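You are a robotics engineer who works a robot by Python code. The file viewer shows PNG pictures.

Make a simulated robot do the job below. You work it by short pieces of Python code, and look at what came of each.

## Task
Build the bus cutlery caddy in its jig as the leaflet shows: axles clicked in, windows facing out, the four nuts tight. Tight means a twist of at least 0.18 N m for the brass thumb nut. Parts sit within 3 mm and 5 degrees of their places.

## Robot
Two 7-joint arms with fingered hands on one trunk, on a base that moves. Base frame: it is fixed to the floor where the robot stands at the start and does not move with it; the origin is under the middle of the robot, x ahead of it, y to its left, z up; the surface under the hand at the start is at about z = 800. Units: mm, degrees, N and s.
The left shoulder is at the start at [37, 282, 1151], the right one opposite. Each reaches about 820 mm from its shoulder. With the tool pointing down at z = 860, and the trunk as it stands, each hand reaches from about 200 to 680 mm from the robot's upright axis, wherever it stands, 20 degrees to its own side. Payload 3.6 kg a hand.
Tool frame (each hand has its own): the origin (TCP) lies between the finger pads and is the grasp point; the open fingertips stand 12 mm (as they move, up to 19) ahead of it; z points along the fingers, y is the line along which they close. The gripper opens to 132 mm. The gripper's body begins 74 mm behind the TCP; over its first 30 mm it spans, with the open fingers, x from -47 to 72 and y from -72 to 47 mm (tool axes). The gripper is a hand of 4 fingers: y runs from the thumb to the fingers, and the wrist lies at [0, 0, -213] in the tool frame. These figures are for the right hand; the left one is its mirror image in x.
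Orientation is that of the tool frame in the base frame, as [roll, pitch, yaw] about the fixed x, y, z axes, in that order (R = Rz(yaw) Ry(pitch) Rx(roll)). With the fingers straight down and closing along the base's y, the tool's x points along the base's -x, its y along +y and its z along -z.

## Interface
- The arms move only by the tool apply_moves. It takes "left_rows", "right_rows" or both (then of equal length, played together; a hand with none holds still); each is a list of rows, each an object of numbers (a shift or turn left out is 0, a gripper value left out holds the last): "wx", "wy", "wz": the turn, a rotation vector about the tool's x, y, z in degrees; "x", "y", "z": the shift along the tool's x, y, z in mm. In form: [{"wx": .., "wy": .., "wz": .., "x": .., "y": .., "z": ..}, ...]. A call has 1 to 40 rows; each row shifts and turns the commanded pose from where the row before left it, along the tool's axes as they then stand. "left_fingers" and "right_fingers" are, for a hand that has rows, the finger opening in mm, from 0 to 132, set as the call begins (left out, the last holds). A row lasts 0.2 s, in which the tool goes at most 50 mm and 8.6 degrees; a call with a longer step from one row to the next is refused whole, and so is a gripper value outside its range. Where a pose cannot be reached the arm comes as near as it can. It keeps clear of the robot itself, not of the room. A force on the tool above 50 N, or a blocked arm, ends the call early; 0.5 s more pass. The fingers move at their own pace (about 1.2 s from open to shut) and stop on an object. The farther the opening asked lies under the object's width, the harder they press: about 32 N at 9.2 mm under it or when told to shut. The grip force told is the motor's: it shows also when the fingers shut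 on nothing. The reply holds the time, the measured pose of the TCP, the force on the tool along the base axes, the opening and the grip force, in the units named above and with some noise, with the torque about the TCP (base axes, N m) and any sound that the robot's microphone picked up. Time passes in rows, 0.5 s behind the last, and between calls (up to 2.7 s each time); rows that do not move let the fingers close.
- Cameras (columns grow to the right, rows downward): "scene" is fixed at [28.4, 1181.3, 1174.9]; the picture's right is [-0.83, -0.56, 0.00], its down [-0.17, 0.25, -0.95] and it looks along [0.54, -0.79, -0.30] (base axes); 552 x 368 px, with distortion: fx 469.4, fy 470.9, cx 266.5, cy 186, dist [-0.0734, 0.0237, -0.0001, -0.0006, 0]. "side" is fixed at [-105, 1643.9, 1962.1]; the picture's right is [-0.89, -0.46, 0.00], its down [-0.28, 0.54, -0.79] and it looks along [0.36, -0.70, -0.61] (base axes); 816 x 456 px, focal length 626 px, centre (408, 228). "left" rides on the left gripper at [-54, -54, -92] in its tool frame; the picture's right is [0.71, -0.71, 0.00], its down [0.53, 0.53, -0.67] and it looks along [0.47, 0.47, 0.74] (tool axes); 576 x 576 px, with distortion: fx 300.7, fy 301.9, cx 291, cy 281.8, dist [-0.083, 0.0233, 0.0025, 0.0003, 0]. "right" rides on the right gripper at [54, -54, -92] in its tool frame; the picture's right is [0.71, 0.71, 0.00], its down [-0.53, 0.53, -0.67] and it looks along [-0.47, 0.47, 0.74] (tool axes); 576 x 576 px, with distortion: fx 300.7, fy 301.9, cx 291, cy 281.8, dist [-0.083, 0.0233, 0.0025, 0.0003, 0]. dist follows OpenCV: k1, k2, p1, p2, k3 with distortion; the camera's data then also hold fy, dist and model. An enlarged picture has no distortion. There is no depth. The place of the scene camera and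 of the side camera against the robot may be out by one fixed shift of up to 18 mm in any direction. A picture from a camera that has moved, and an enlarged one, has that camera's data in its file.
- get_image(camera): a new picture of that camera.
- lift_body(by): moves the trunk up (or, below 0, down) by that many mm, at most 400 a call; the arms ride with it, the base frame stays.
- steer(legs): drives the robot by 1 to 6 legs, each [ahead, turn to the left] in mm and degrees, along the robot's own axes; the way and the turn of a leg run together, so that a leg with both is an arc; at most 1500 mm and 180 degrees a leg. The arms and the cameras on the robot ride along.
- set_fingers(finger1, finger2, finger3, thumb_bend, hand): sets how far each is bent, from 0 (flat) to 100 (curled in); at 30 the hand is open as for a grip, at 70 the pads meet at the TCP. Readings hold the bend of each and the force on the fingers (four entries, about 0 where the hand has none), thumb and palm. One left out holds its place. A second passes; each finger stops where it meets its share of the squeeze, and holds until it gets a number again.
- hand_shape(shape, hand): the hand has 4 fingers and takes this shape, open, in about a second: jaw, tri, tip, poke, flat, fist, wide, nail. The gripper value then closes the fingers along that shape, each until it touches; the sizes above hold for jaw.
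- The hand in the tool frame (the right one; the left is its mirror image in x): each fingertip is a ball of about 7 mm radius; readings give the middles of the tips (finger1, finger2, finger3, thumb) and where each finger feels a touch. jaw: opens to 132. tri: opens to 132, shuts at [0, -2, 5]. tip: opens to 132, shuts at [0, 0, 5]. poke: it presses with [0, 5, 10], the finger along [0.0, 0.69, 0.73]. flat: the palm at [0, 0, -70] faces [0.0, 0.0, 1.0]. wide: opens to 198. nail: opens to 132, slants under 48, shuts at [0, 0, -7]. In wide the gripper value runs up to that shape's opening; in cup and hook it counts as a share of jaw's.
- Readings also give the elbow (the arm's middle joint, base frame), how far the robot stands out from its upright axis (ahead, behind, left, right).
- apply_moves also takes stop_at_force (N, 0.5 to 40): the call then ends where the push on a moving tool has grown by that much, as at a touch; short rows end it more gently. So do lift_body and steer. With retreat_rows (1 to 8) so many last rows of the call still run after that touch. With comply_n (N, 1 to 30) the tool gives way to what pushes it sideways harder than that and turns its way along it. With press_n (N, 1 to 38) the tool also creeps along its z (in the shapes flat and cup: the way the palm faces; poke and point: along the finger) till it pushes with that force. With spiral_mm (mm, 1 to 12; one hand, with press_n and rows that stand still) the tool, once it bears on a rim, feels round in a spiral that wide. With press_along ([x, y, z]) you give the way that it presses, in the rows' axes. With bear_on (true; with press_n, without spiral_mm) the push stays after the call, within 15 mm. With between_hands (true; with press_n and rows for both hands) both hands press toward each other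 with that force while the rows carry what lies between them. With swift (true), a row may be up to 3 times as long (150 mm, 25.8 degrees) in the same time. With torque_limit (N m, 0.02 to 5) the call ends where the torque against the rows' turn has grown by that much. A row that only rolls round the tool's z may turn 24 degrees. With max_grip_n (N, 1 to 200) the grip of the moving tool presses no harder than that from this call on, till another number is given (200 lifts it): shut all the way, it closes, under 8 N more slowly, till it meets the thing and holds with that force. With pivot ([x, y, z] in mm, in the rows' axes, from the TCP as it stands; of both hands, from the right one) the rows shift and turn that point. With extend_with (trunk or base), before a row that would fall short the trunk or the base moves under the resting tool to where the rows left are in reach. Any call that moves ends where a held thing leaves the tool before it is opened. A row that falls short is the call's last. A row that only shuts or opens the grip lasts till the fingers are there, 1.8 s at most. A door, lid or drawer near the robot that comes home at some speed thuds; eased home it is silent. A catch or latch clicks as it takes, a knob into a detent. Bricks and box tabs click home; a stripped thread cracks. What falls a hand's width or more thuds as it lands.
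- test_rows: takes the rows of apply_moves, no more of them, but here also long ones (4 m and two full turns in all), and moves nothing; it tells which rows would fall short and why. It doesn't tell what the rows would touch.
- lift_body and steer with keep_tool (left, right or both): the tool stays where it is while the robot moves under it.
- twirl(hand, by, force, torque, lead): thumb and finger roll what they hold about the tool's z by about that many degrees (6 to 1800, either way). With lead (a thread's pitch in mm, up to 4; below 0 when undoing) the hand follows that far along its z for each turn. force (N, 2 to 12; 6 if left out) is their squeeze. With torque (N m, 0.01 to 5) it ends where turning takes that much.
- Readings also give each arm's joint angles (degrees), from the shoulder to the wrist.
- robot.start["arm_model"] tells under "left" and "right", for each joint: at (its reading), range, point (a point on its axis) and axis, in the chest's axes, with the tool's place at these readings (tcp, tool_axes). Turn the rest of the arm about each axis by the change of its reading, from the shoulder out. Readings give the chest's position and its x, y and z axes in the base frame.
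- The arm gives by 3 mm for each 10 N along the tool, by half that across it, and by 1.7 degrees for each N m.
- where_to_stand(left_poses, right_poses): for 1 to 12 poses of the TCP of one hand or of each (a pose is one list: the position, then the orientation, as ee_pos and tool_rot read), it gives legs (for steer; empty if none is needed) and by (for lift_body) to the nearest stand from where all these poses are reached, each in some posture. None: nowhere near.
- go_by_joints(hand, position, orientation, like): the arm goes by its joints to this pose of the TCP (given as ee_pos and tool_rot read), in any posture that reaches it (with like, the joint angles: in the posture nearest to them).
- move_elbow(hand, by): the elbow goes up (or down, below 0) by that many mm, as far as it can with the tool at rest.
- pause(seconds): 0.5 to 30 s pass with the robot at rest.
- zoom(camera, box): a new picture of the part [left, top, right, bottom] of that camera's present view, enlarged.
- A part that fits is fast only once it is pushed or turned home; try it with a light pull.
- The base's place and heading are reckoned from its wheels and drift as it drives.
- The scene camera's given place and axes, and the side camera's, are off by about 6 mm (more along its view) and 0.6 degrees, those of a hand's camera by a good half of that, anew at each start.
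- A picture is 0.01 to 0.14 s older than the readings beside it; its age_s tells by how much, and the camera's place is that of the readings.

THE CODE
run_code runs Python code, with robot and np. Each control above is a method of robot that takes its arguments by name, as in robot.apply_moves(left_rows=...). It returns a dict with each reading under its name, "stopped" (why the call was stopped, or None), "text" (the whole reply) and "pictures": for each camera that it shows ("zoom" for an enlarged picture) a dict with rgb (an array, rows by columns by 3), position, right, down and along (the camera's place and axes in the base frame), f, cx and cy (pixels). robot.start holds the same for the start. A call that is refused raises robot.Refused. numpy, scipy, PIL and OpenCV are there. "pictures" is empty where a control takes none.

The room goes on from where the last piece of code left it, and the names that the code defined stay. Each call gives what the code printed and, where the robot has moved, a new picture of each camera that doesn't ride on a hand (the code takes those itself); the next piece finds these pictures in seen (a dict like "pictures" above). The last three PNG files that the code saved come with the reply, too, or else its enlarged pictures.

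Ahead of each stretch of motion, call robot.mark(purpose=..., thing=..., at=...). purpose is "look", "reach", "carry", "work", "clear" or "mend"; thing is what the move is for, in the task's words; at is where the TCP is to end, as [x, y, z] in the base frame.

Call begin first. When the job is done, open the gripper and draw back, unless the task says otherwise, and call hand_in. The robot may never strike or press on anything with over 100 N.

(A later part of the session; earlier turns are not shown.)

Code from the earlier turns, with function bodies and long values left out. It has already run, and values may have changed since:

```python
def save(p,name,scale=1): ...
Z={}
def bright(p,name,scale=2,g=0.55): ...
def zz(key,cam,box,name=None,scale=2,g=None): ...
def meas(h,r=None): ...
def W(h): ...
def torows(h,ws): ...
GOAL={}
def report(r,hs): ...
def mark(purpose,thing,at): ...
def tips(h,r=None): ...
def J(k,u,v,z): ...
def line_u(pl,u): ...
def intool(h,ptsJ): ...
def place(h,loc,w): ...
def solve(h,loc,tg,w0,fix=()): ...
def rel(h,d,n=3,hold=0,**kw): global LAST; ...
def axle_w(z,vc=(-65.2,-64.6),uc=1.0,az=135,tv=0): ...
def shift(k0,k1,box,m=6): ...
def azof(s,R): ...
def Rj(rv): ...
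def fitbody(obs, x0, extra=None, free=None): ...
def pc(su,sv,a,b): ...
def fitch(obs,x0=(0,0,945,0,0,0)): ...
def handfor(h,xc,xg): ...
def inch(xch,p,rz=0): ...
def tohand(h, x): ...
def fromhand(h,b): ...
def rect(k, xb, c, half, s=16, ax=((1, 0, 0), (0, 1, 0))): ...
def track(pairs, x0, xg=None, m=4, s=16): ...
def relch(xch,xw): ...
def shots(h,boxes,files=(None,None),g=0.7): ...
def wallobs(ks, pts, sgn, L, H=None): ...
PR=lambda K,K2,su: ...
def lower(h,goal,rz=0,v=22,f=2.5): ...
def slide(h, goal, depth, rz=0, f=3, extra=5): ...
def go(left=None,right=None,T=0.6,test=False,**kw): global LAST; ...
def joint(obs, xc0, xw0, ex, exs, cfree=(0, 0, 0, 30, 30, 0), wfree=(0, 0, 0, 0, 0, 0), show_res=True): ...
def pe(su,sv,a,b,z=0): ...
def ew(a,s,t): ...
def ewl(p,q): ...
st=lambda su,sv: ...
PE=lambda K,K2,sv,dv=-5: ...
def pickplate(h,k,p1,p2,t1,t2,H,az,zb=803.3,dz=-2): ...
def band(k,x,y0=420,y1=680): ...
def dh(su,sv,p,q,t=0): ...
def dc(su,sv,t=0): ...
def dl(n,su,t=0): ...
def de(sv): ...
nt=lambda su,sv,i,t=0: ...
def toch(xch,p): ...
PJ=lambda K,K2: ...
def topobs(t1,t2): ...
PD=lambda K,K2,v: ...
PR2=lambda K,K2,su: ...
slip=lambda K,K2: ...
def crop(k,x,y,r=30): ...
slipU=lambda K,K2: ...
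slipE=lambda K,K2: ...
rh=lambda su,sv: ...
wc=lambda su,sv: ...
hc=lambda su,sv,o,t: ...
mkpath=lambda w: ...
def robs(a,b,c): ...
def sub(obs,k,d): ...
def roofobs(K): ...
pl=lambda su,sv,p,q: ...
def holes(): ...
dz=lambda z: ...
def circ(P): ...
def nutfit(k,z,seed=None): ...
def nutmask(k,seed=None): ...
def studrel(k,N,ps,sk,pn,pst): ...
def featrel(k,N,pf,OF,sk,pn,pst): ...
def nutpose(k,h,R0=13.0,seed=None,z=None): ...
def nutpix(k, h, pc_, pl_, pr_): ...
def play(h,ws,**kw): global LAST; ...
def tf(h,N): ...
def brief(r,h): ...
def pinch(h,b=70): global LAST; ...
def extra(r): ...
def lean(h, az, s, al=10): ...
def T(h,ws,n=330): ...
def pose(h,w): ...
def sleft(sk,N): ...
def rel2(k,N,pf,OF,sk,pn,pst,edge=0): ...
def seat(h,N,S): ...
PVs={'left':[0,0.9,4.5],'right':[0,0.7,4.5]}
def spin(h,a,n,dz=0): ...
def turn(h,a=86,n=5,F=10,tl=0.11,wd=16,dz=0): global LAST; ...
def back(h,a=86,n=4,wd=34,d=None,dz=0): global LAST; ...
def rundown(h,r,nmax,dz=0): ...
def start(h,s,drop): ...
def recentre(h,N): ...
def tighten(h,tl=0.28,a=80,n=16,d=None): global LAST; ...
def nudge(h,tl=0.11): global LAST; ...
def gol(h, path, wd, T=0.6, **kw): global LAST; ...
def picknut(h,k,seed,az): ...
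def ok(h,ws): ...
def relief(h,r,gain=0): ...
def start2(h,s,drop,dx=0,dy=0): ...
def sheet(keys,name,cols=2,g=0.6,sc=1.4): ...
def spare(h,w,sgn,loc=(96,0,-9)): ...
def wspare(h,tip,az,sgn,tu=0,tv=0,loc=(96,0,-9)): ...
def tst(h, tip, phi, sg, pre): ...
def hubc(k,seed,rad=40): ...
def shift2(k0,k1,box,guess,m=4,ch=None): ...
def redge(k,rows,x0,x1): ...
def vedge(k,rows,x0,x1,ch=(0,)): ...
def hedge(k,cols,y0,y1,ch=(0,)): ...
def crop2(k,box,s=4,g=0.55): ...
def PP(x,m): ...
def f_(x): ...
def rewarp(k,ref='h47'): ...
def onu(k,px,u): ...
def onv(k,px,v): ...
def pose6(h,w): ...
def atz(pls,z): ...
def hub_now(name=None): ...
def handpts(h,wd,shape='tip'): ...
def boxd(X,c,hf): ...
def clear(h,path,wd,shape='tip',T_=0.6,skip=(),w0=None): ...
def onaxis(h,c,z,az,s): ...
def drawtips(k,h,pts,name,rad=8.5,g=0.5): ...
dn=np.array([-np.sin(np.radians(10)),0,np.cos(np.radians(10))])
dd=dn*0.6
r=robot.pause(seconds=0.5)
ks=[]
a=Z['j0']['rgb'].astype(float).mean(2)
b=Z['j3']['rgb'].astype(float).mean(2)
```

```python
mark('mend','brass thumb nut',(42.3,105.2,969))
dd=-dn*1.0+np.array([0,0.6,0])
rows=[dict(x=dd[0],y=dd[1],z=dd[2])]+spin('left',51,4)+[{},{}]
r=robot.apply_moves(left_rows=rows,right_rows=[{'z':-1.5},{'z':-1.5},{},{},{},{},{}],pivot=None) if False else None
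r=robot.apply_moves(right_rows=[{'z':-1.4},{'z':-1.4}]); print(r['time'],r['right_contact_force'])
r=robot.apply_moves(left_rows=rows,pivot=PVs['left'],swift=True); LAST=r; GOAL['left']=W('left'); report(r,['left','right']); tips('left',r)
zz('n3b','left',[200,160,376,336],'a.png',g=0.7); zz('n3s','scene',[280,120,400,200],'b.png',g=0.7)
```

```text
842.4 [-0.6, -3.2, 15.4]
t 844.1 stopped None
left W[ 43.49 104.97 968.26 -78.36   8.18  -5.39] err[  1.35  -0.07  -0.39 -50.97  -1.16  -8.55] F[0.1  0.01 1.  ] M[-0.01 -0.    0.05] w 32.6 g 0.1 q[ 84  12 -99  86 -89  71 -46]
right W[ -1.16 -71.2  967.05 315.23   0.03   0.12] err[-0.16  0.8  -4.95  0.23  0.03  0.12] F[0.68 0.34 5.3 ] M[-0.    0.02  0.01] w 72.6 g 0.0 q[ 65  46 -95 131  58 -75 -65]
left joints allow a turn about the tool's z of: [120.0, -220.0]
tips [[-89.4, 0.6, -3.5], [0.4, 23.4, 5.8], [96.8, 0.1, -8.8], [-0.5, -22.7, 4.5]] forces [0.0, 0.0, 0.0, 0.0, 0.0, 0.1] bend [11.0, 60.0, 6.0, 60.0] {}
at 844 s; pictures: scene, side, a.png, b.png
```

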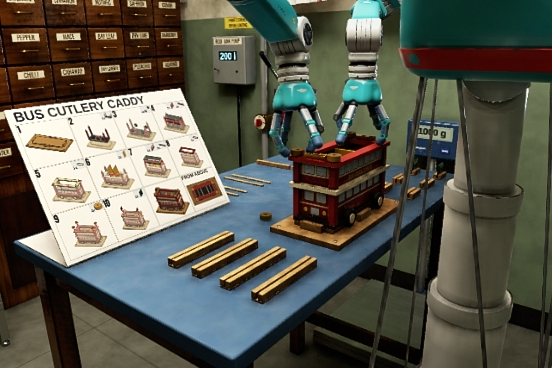

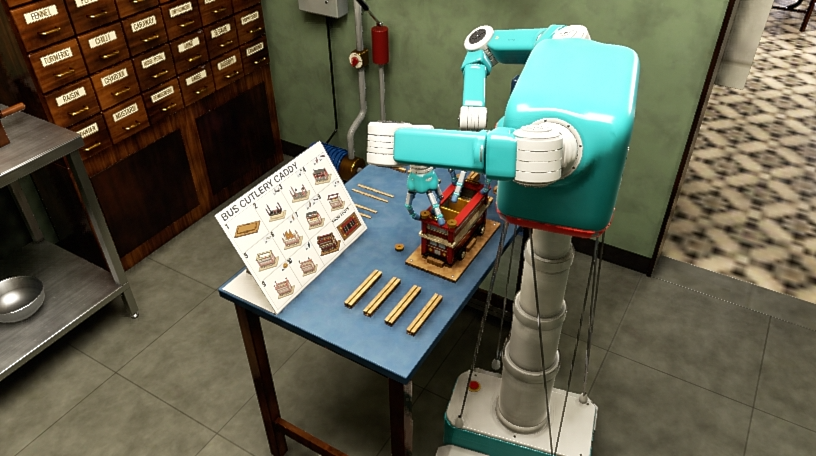

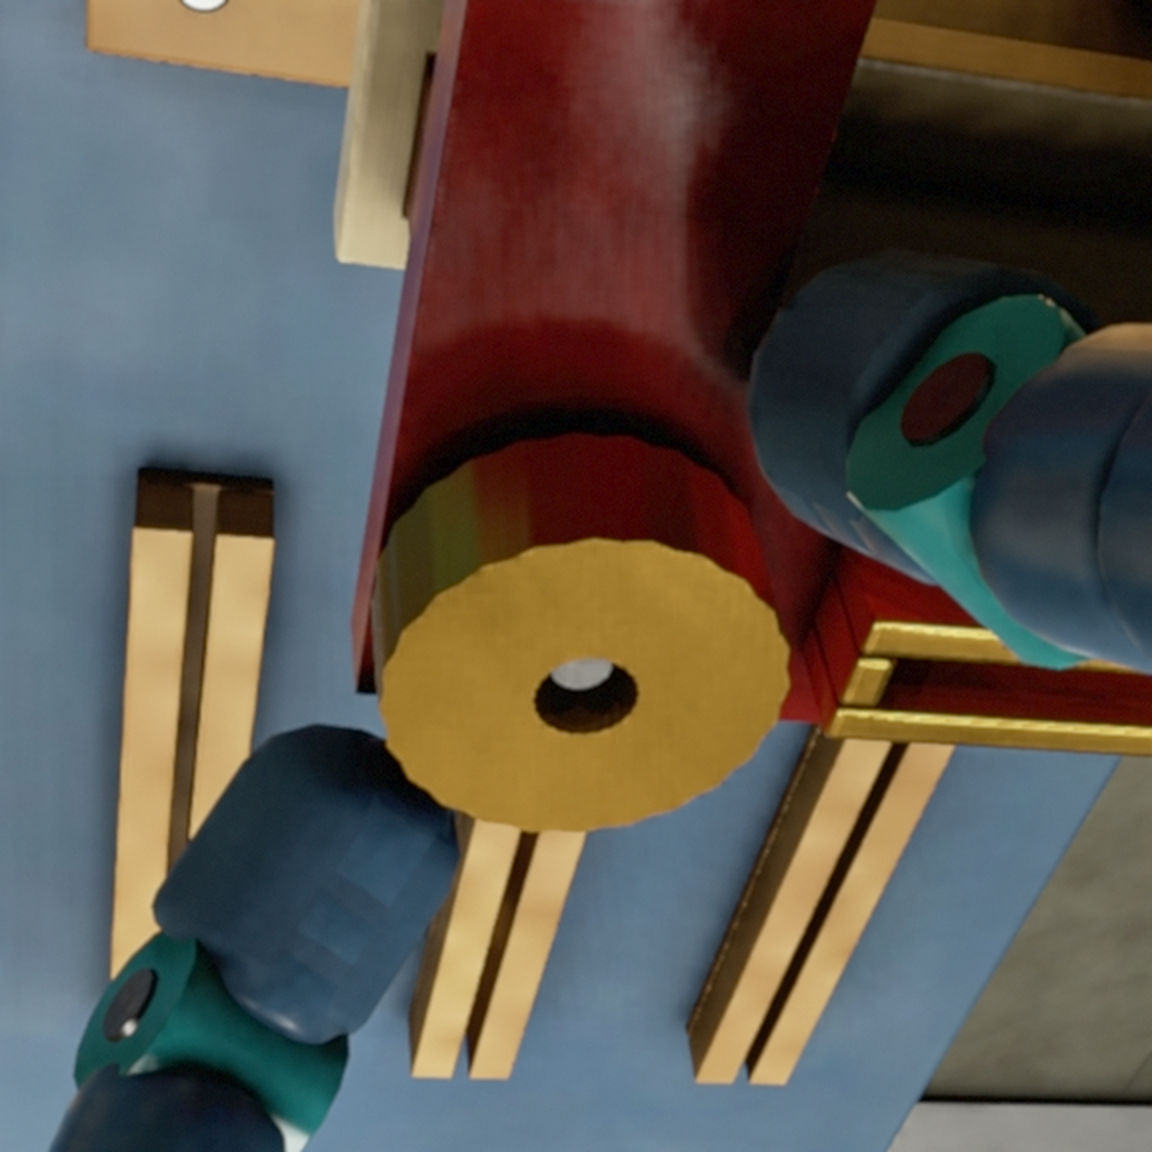

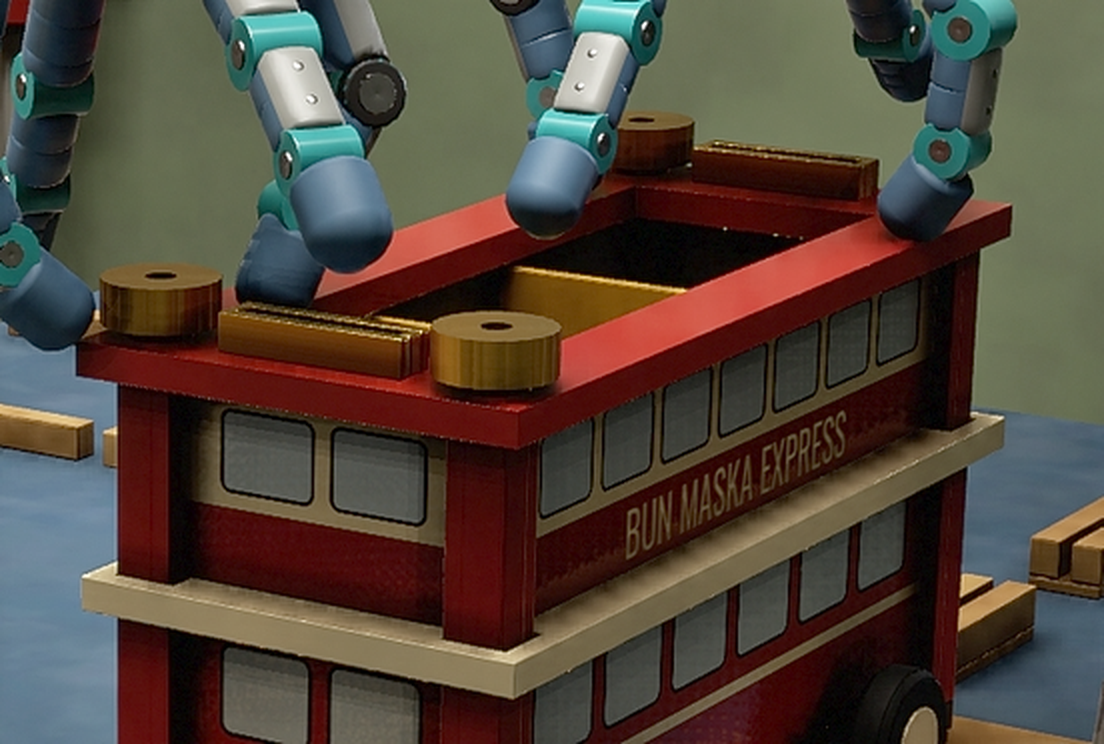

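```python
N=nutpix('n3b','left',(586,695),(378,696),(791,670)); print(tf('left',N))
mark('work','tighten the brass thumb nut',(43.4,105,968))
dd=dn*0.8
r=robot.apply_moves(left_rows=[dict(x=dd[0],z=dd[2])],right_rows=[{'z':1.2}])
r=robot.apply_moves(left_rows=[{},{},{}],left_fingers=22,max_grip_n=14); LAST=r; GOAL['left']=W('left'); report(r,['left']); tips('left',r); print(r['right_contact_force'])
zz('n3c','left',[200,160,376,336],'a.png',g=0.7)
```

```text
nut top [ 43.68 106.5  966.71] from TCP [ 0.19  1.53 -1.55]
[0.41 1.39 1.65]
t 846.1 stopped stopped in row 3 (left hand): the held thing left the tool; the commanded pose is now the measured one
left W[ 43.76 103.33 973.28 -78.38   8.12  -5.14] err[ 0.27 -1.64  5.02 -0.02 -0.06  0.24] F[0.89 1.66 5.  ] M[ 0.11 -0.05 -0.01] w 21.8 g 0.2 q[ 84  12 -98  86 -88  71 -46]
left joints allow a turn about the tool's z of: [120.0, -220.0]
stopped in row 3 (left hand): the held thing left the tool; the commanded pose is now the measured one
tips [[-95.6, -0.1, -9.4], [-0.1, 18.0, 4.7], [96.8, 0.1, -8.8], [-0.5, -18.5, 5.6]] forces [0.0, 0.1, 0.0, 0.0, 0.0, 0.0] bend [6.0, 63.0, 5.0, 64.0] {}
[0.0, -1.3, 6.0]
at 846 s; pictures: scene, side, a.png
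```

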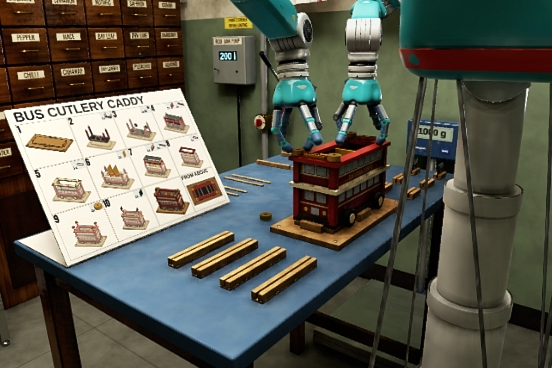

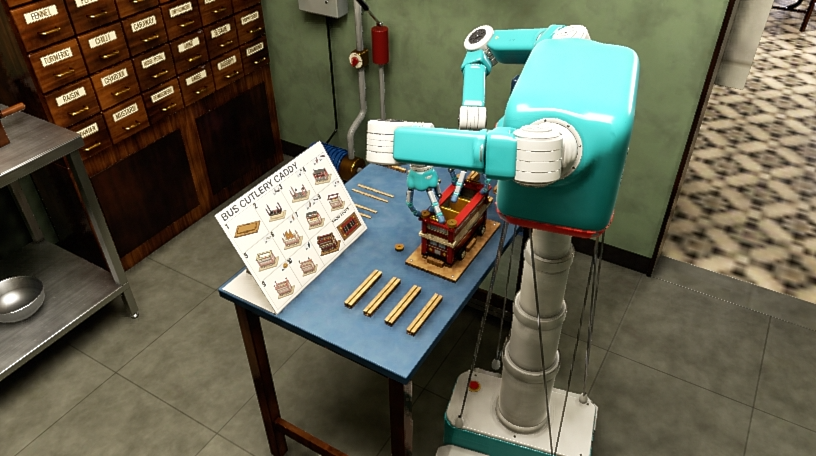

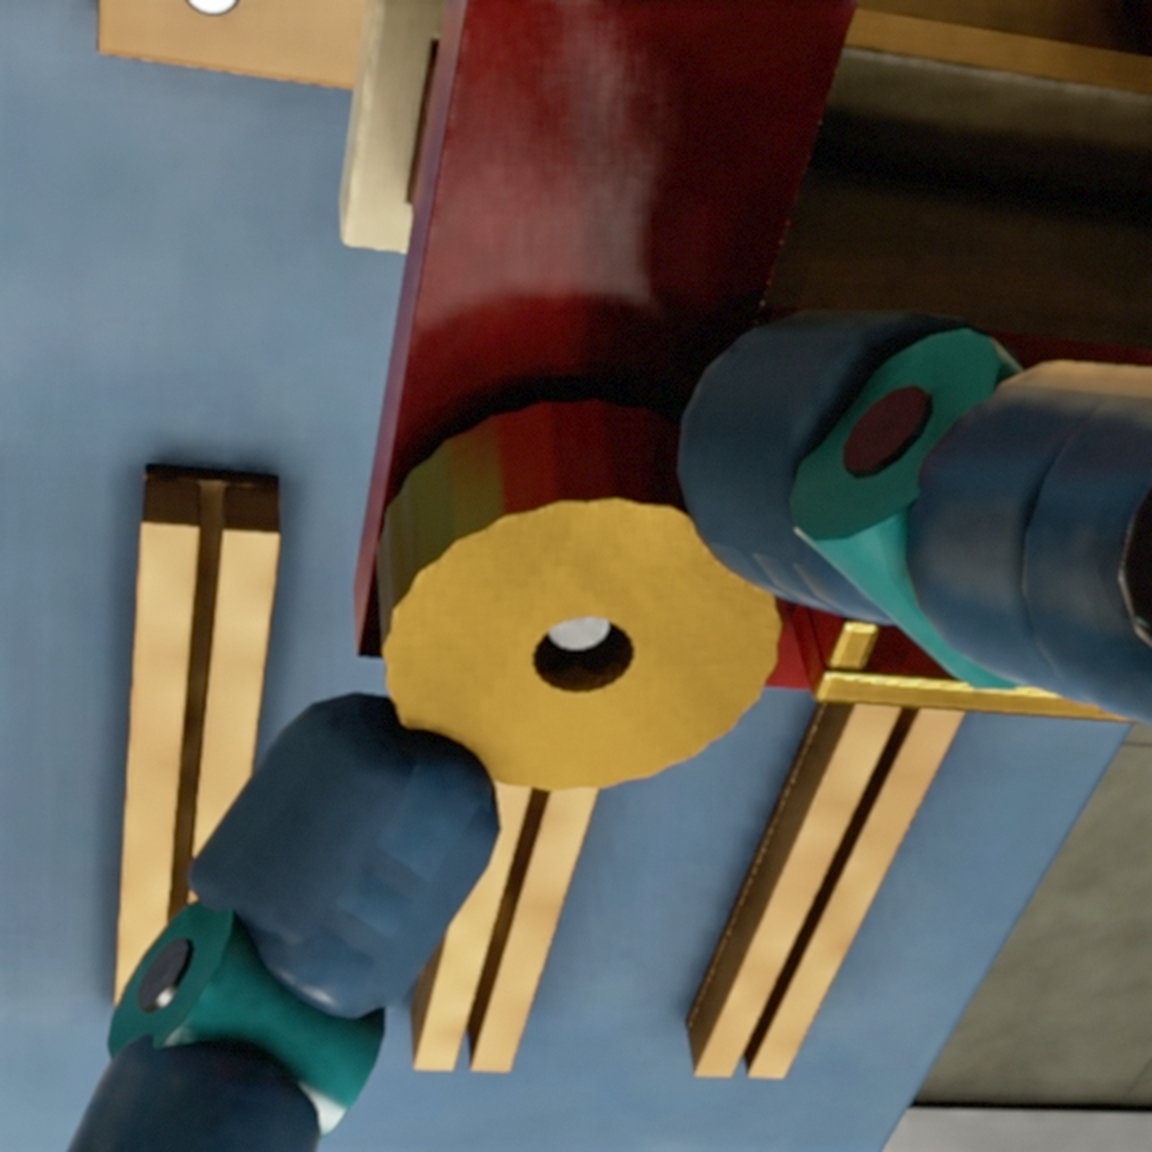

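```python
mark('mend','brass thumb nut',(43.4,105.6,967.5))
w=W('left'); ws=[w,w,np.array([43.6,104.8,970.5,-78.4,8.15,-5.4]),np.array([43.6,105.2,968.3,-78.4,8.15,-5.4])]; GOAL['left']=ws[-1]
r=robot.apply_moves(left_rows=torows('left',ws)+[{}],left_fingers=32,right_rows=[{},{'z':-1.5},{'z':-1.8},{}]); LAST=r; report(r,['left','right']); tips('left',r)
zz('n3b','left',[200,160,376,336],'a.png',g=0.7)
```

```text
t 847.4 stopped None
left W[ 44.25 103.98 966.55 -78.3    8.21  -4.95] err[ 0.65 -1.22 -1.75  0.1   0.06  0.45] F[ 0.03 -0.4   0.  ] M[ 0.01  0.01 -0.02] w 31.0 g 0.1 q[ 84  12 -99  86 -89  71 -46]
right W[ -1.26 -70.94 969.15 315.25   0.14   0.01] err[-0.26  1.06 -2.85  0.25  0.14  0.01] F[-0.13  0.49  0.  ] M[ 0.04  0.01 -0.03] w 71.8 g 0.0 q[ 65  46 -95 131  58 -75 -65]
left joints allow a turn about the tool's z of: [120.0, -220.0]
right joints allow a turn about the tool's z of: [270.0, -170.0]
tips [[-95.6, -0.1, -9.4], [0.4, 22.2, 4.3], [96.8, 0.1, -8.8], [0.4, -21.4, 4.4]] forces [0.1, 0.1, 0.1, 0.0, 0.0, 0.0] bend [6.0, 60.0, 5.0, 61.0] {}
at 847 s; pictures: scene, side, a.png
```

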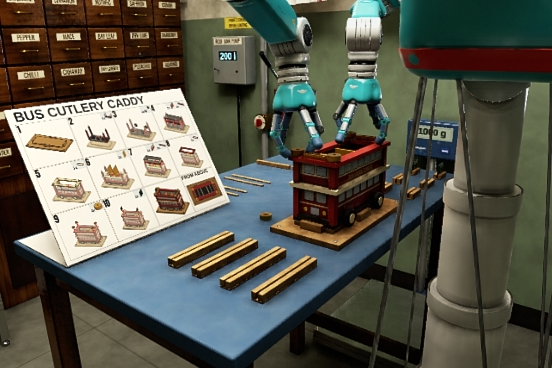

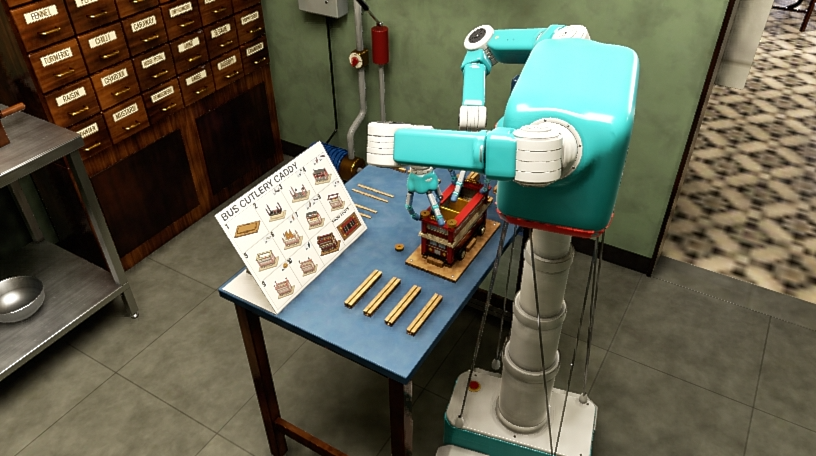

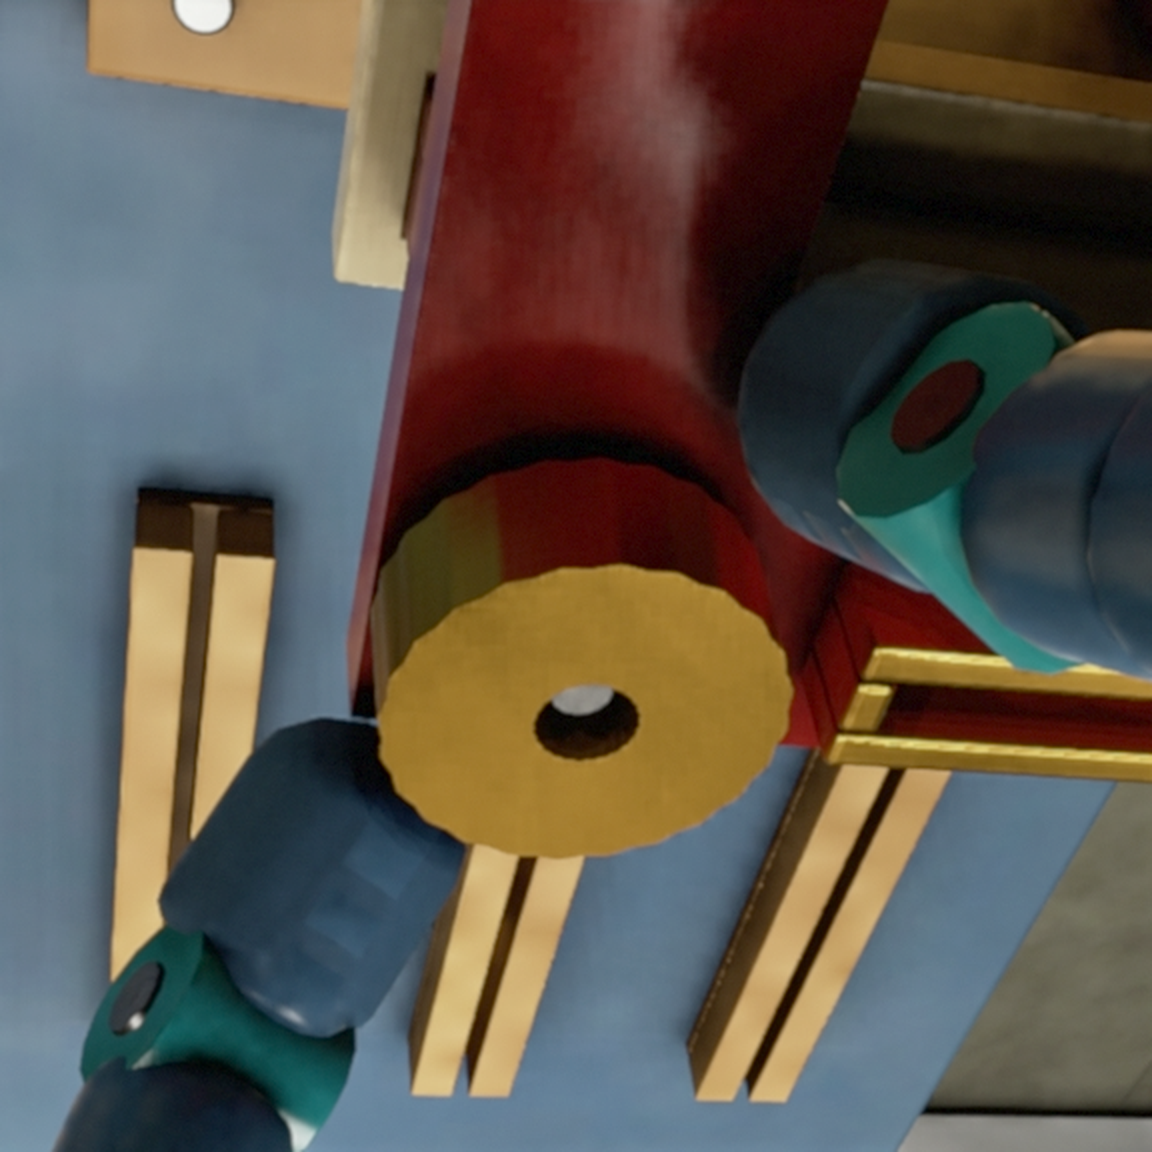

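```python
N=nutpix('n3b','left',(586,722),(377,724),(794,698)); t_=tf('left',N); print(t_); d=recentre('left',N)
mark('work','tighten the brass thumb nut',(43.6,105.6,966.8))
r=robot.apply_moves(left_rows=[dict(x=d['x'],y=d['y'],z=d['z']-0.3),{},{},{},{}],left_fingers=25,max_grip_n=14); LAST=r; GOAL['left']=W('left'); report(r,['left']); tips('left',r); print(r['right_contact_force'])
zz('n3c','left',[200,160,376,336],'a.png',g=0.7)
```

```text
nut top [ 44.62 105.84 967.07] from TCP [0.36 1.86 0.52]
[ 0.8   1.75 -0.41]
recentre [-0.07  0.85 -0.01]
t 849.0 stopped None
left W[ 44.18 105.63 966.87 -78.39   8.2   -4.97] err[-0.07  1.65  0.32 -0.1  -0.01 -0.02] F[ 0.45 -0.77  2.2 ] M[-0.06  0.02  0.02] w 22.8 g 0.1 q[ 84  12 -99  86 -89  71 -46]
left joints allow a turn about the tool's z of: [120.0, -220.0]
tips [[-95.6, -0.1, -9.4], [-0.4, 19.2, 5.9], [96.8, 0.1, -8.8], [-0.1, -19.2, 6.7]] forces [0.0, 0.1, 0.0, 0.0, 0.0, 0.0] bend [6.0, 62.0, 6.0, 63.0] {}
[-0.5, 0.4, -0.4]
at 849 s; pictures: scene, side, a.png
```

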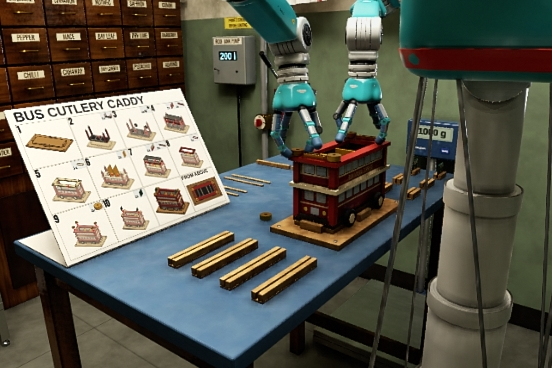

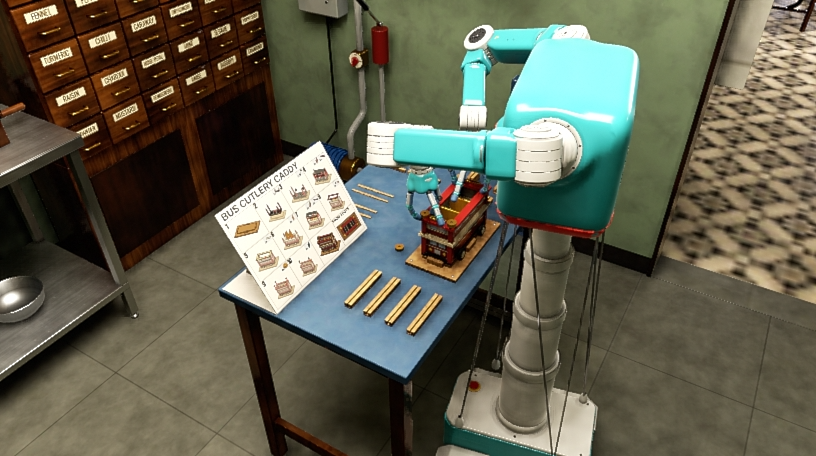

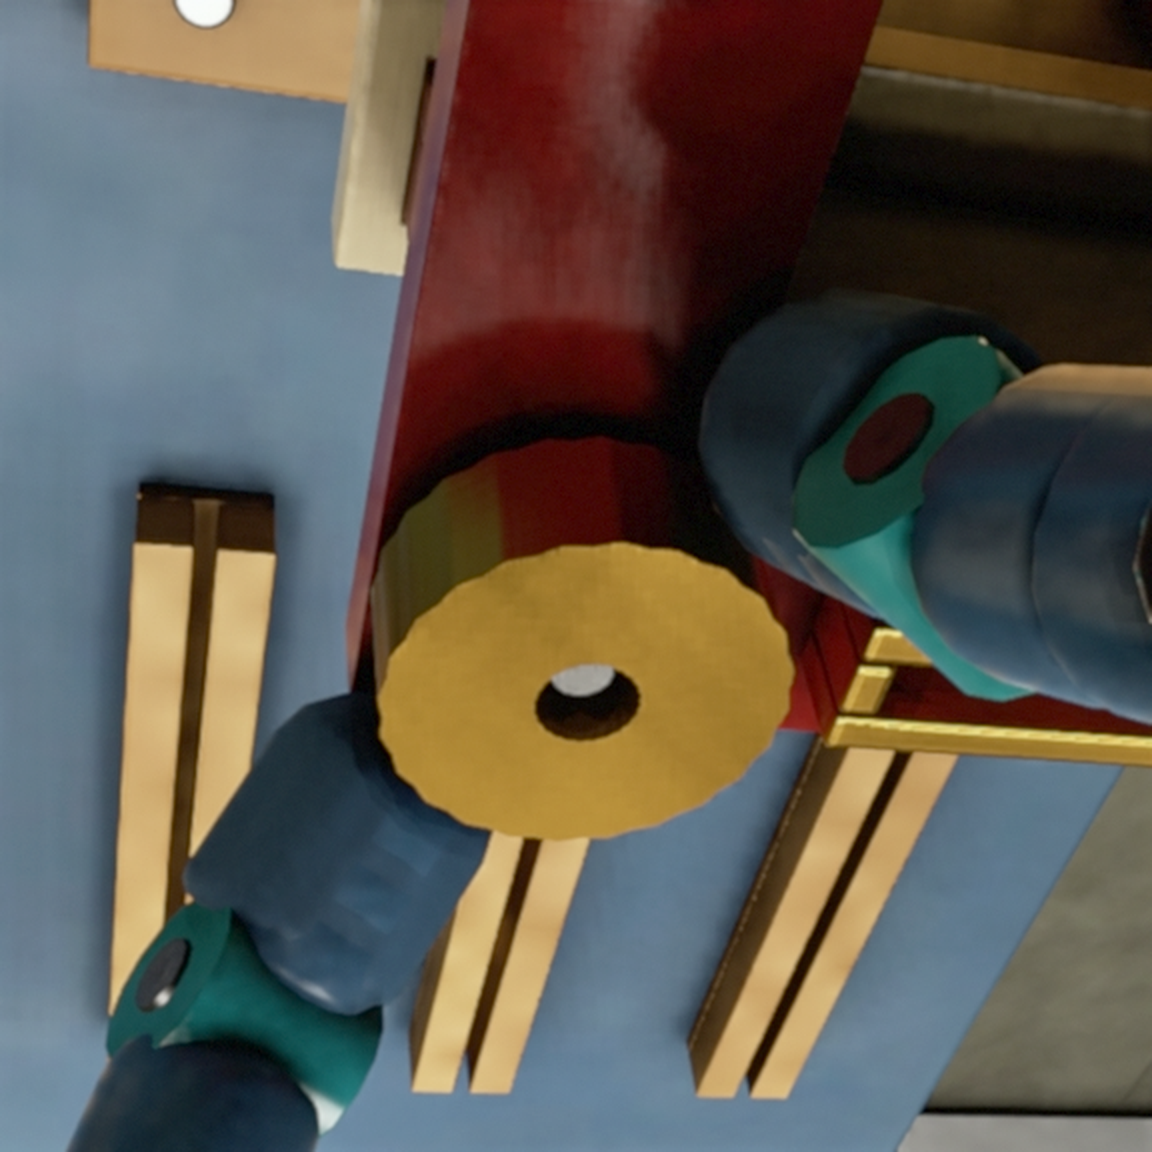

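```python
dd=-dn*0.7
r=robot.apply_moves(left_rows=[dict(x=dd[0],z=dd[2]),{},{},{},{}],left_fingers=20,max_grip_n=10); LAST=r; GOAL['left']=W('left'); report(r,['left']); tips('left',r); print(r['right_contact_force'])
zz('n3c','left',[200,160,376,336],'a.png',g=0.7)
```

```text
t 850.9 stopped None
left W[ 44.23 105.62 966.95 -78.4    8.17  -5.03] err[ 0.05 -0.01  0.08 -0.01 -0.03 -0.06] F[0.03 1.   1.  ] M[ 0.01 -0.02 -0.02] w 22.0 g 7.1 q[ 84  12 -99  86 -89  71 -46]
left joints allow a turn about the tool's z of: [120.0, -220.0]
tips [[-79.7, 0.0, 2.0], [0.3, 16.3, 4.0], [80.1, -0.3, 3.1], [0.8, -15.2, 4.3]] forces [0.0, 5.2, 0.0, 0.0, 4.2, 0.0] bend [23.0, 65.0, 23.0, 64.0] {'left_touch': [None, [-0.2, 11.6, 4.5], None, [0.0, -12.2, 3.8]]}
[0.0, 0.4, -0.9]
at 851 s; pictures: scene, side, a.png
```

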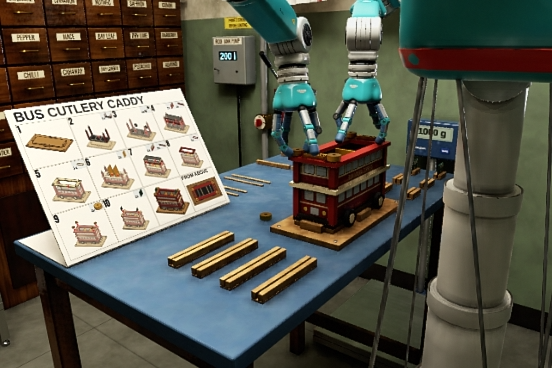

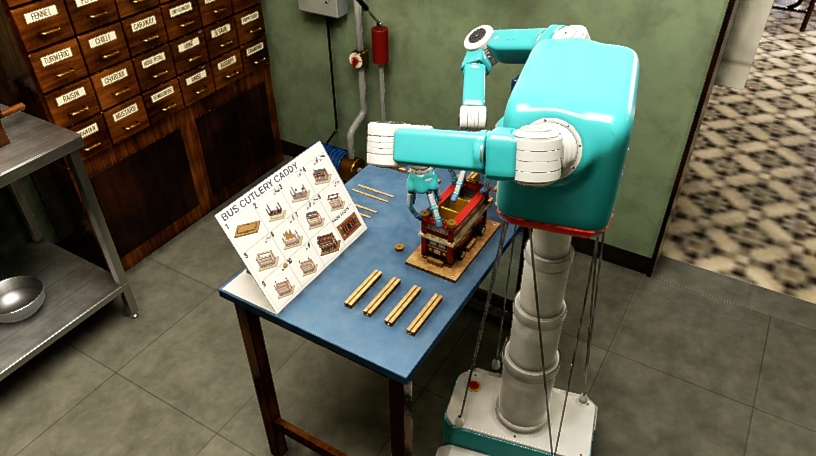

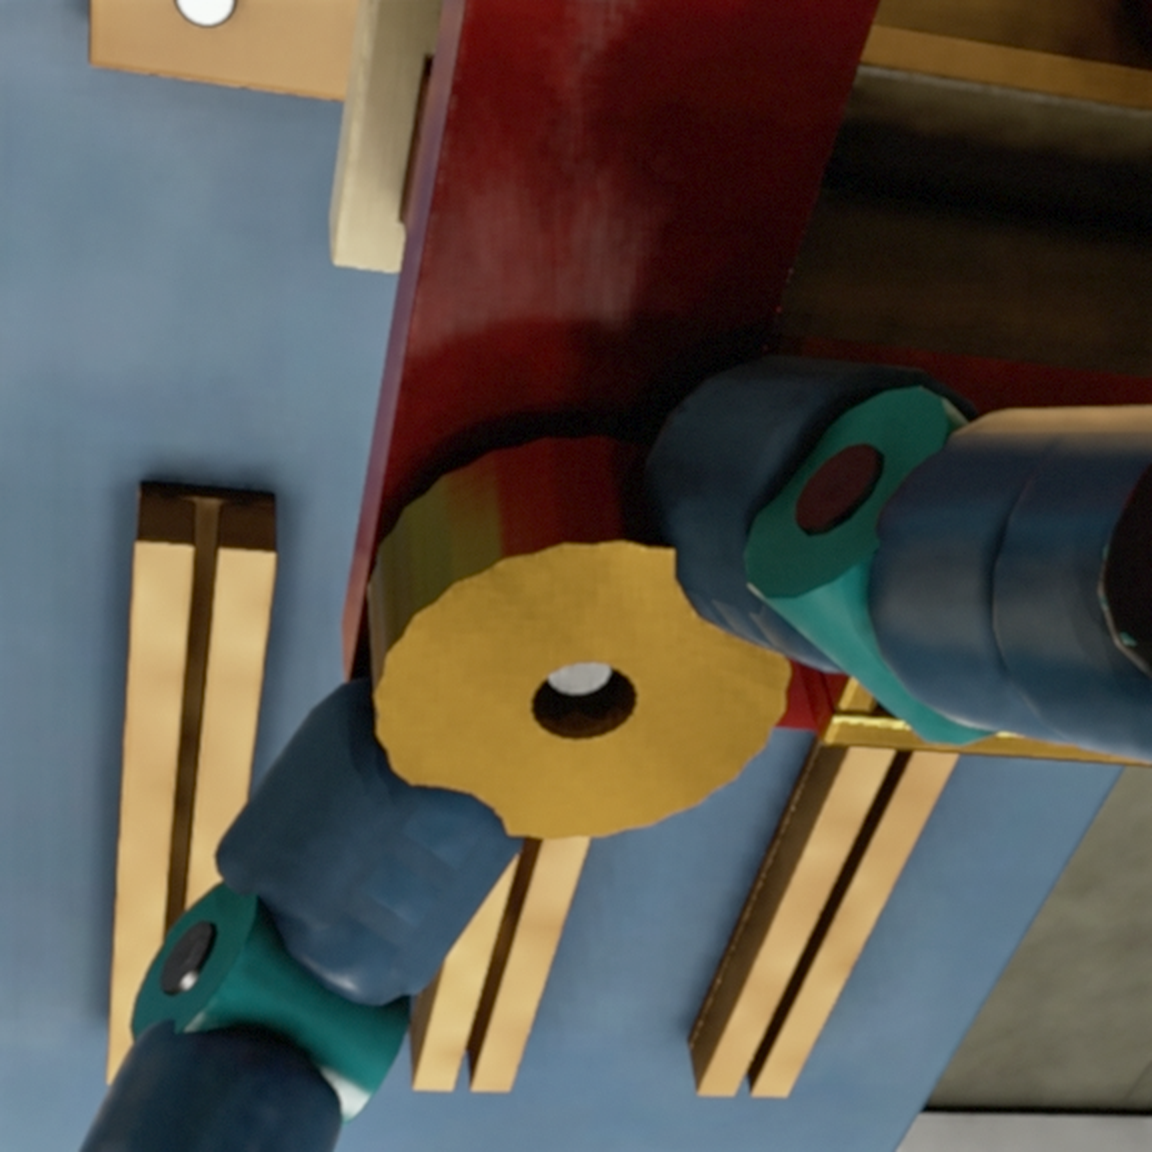

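```python
r=robot.apply_moves(left_rows=[{},{},{}],left_fingers=16.5,max_grip_n=17); LAST=r; GOAL['left']=W('left'); report(r,['left']); tips('left',r); print(r['right_contact_force'])
zz('n3c','left',[200,160,376,336],'a.png',g=0.7)
```

```text
t 851.8 stopped None
left W[ 44.23 105.64 966.78 -78.4    8.17  -5.05] err[ 0.    0.03 -0.17 -0.01 -0.   -0.02] F[0.06 2.21 0.7 ] M[0.01 0.01 0.  ] w 21.6 g 17.4 q[ 84  12 -99  86 -89  71 -46]
left joints allow a turn about the tool's z of: [120.0, -220.0]
tips [[-76.3, -0.2, 4.2], [0.0, 14.8, 4.0], [75.4, -0.9, 4.5], [0.2, -14.0, 4.1]] forces [0.0, 13.8, 0.1, 0.1, 12.7, 0.0] bend [27.0, 66.0, 27.0, 64.0] {'left_touch': [None, [0.0, 12.5, 5.0], None, [0.3, -12.1, 5.0]]}
[-0.5, 0.5, 0.9]
at 852 s; pictures: scene, side, a.png
```

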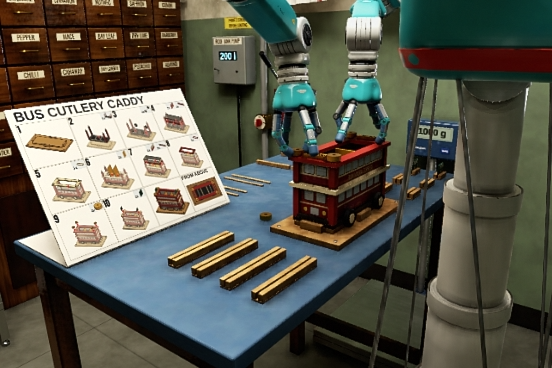

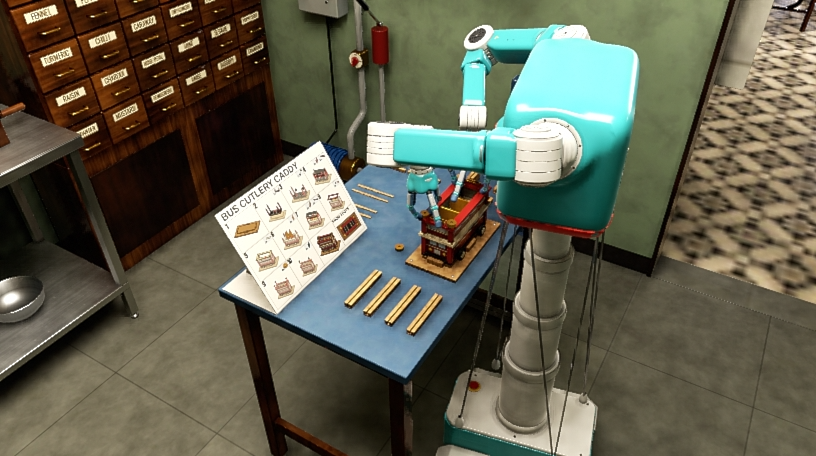

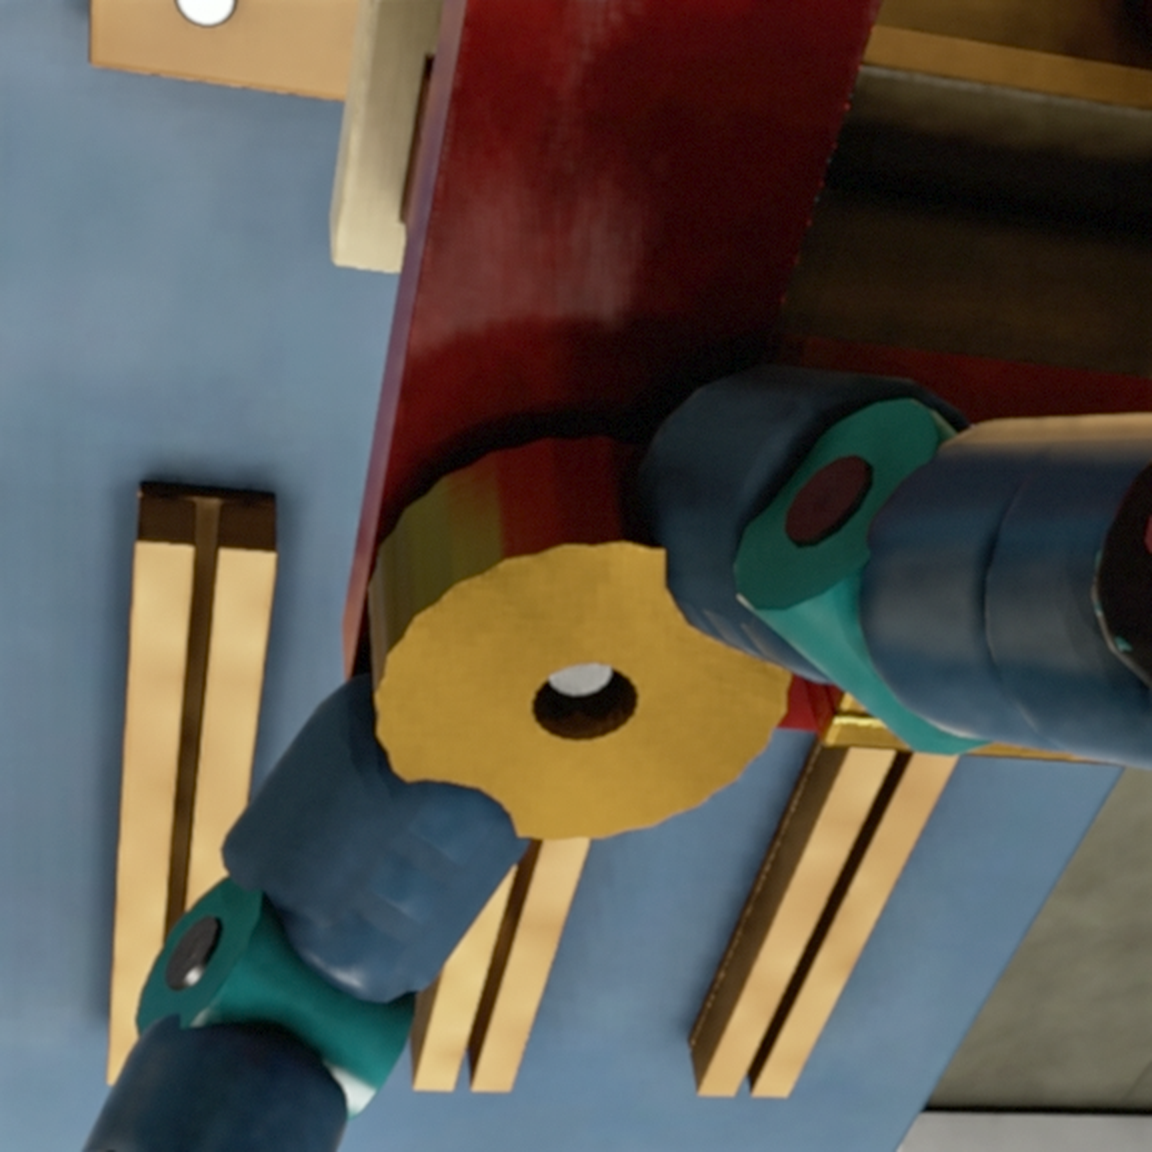

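```python
def step(h,a,n=2,tl=0.2):
    global LAST
    r=robot.apply_moves(**{h+'_rows':spin(h,a,n)+[{},{}]},torque_limit=tl,pivot=PVs[h]); LAST=r; brief(r,h); print('   M',r[h+'_moment'],'ff',r[h+'_finger forces'],r.get(h+'_touch'),np.array(r[h+'_fingertips'])[[1,3]].tolist()); return r
for i in range(3):
    r=step('left',5)
    if extra(r) or r['left_moment'][2]>0.235 or abs(r['left_contact_force'][2])>6: break
meas('left',r); print(W('left'))
zz('n3d','left',[200,160,376,336],'a.png',g=0.7)
```

```text
t 852.6 F [-0.3  0.8  0.1] Mz 0.04 w 21.6 g 16.9 spare [-74.3   4.   75.4   4.5] yaw 138.2 z 967.3 []
   M [0.0, -0.01, 0.04] ff [0.1, 13.8, 0.1, 0.0, 13.0, 0.0] [None, [-0.7, 12.3, 4.4], None, [-0.3, -11.8, 5.2]] [[0.0, 14.8, 4.0], [0.2, -14.0, 4.1]]
t 853.5 F [-1.3  0.9 -0.1] Mz 0.04 w 21.6 g 16.8 spare [-74.3   4.   75.4   4.5] yaw 133.0 z 967.3 []
   M [-0.03, -0.02, 0.04] ff [0.0, 13.6, 0.0, 0.0, 13.4, 0.1] [None, [-0.1, 11.5, 3.4], None, [-0.2, -11.8, 4.1]] [[0.0, 14.8, 4.0], [0.2, -14.0, 4.1]]
t 854.4 F [ 0.1  1.7 -0.2] Mz 0.07 w 21.6 g 17.2 spare [-74.3   4.   75.4   4.5] yaw 128.1 z 967.3 []
   M [0.02, 0.0, 0.07] ff [0.1, 13.7, 0.0, 0.0, 13.1, 0.1] [None, [0.3, 11.3, 4.0], None, [0.4, -11.8, 4.2]] [[0.0, 14.8, 4.0], [0.2, -14.0, 4.1]]
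[ 41.41 104.88 967.37 -93.04   6.52  -7.02]
at 854 s; pictures: scene, side, a.png
```

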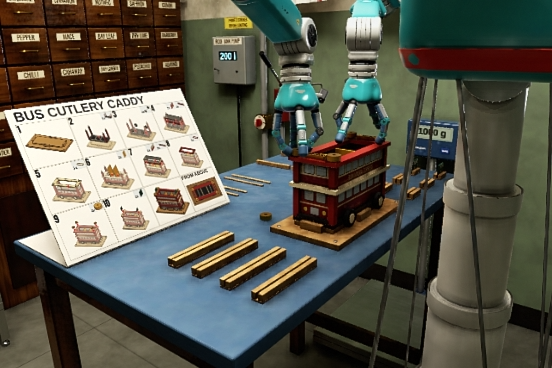

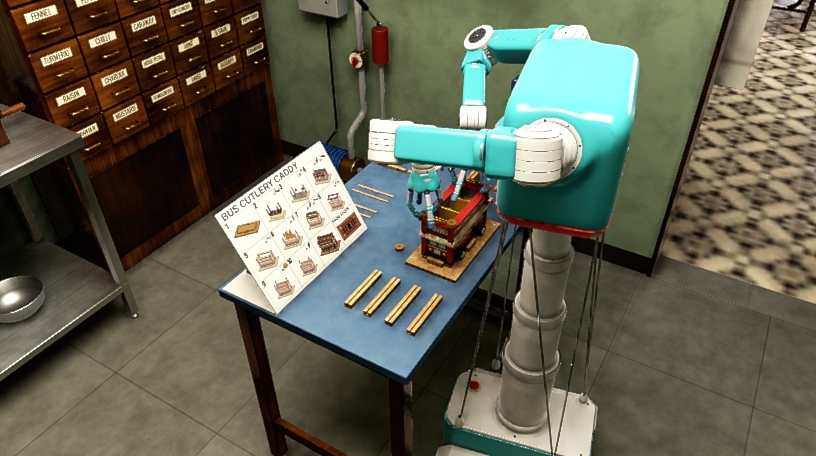

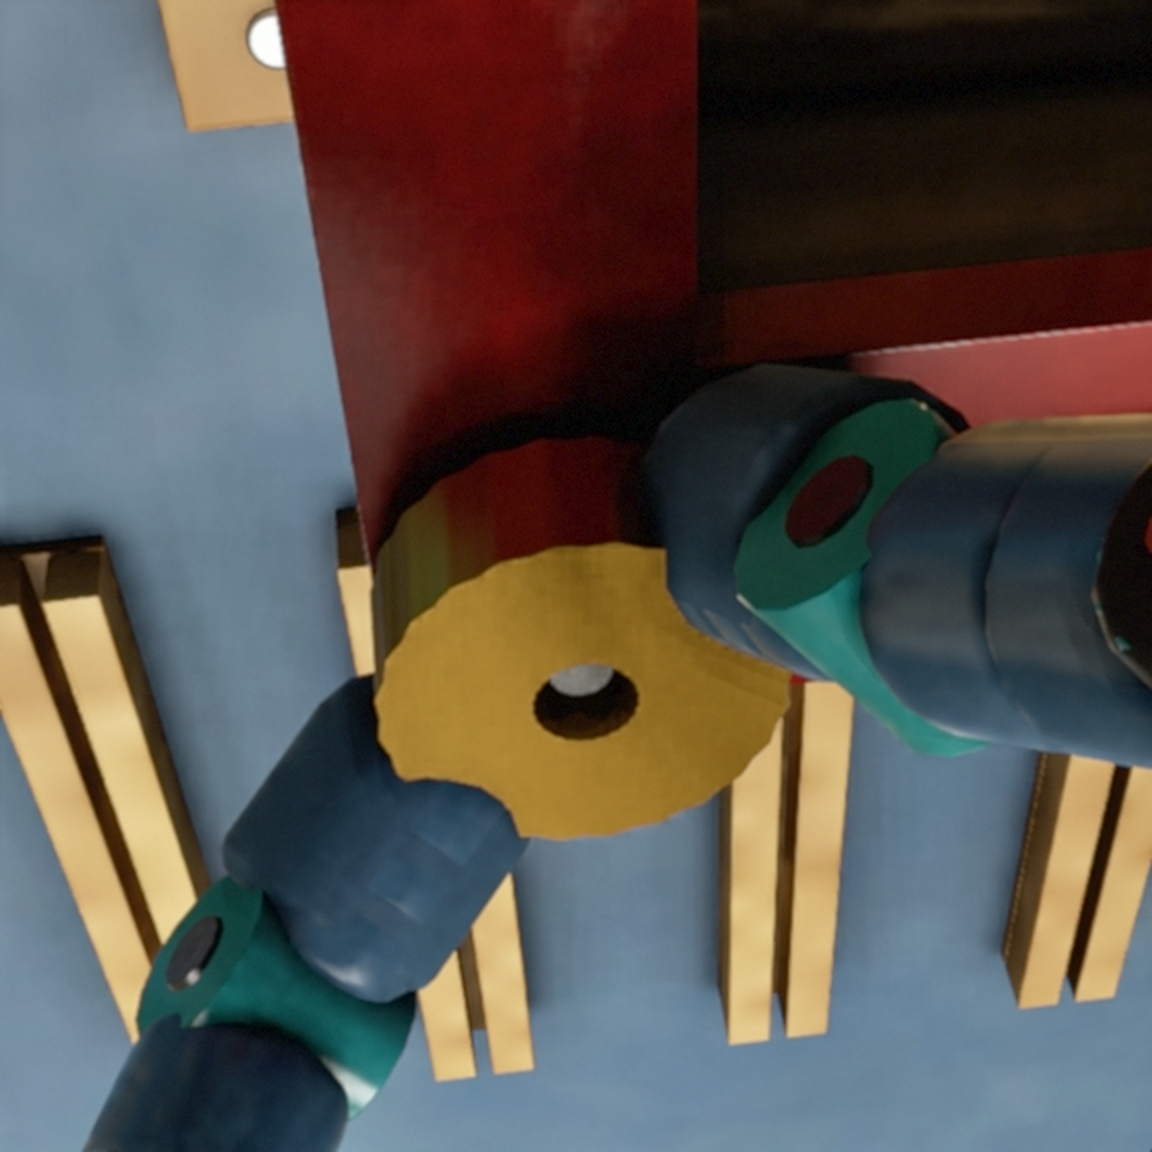

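```python
def softgrip(h,F=17,wd=16.5):
    global LAST
    r=robot.apply_moves(**{h+'_rows':[{}],h+'_fingers':22},max_grip_n=F)
    if extra(r): brief(r,h); return r
    r=robot.apply_moves(**{h+'_rows':[{}],h+'_fingers':wd},max_grip_n=F); LAST=r; brief(r,h); print('   ff',r[h+'_finger forces'],r.get(h+'_touch'),np.array(r[h+'_fingertips'])[[1,3]].tolist()); return r
r=back('left',a=30,n=2,wd=31,dz=-0.4); meas('left',r); print(W('left'))
zz('n3b','left',[200,160,376,336],'a.png',g=0.7)
```

```text
t 856.1 F [ 0.6  0.1 -0.2] Mz 0.01 w 31.1 g 0.1 spare [-95.5  -8.2  95.9  -9.5] yaw 158.0 z 968.2 []
[ 43.78 105.92 968.62 -63.32   9.39  -2.97]
at 856 s; pictures: scene, side, a.png
```

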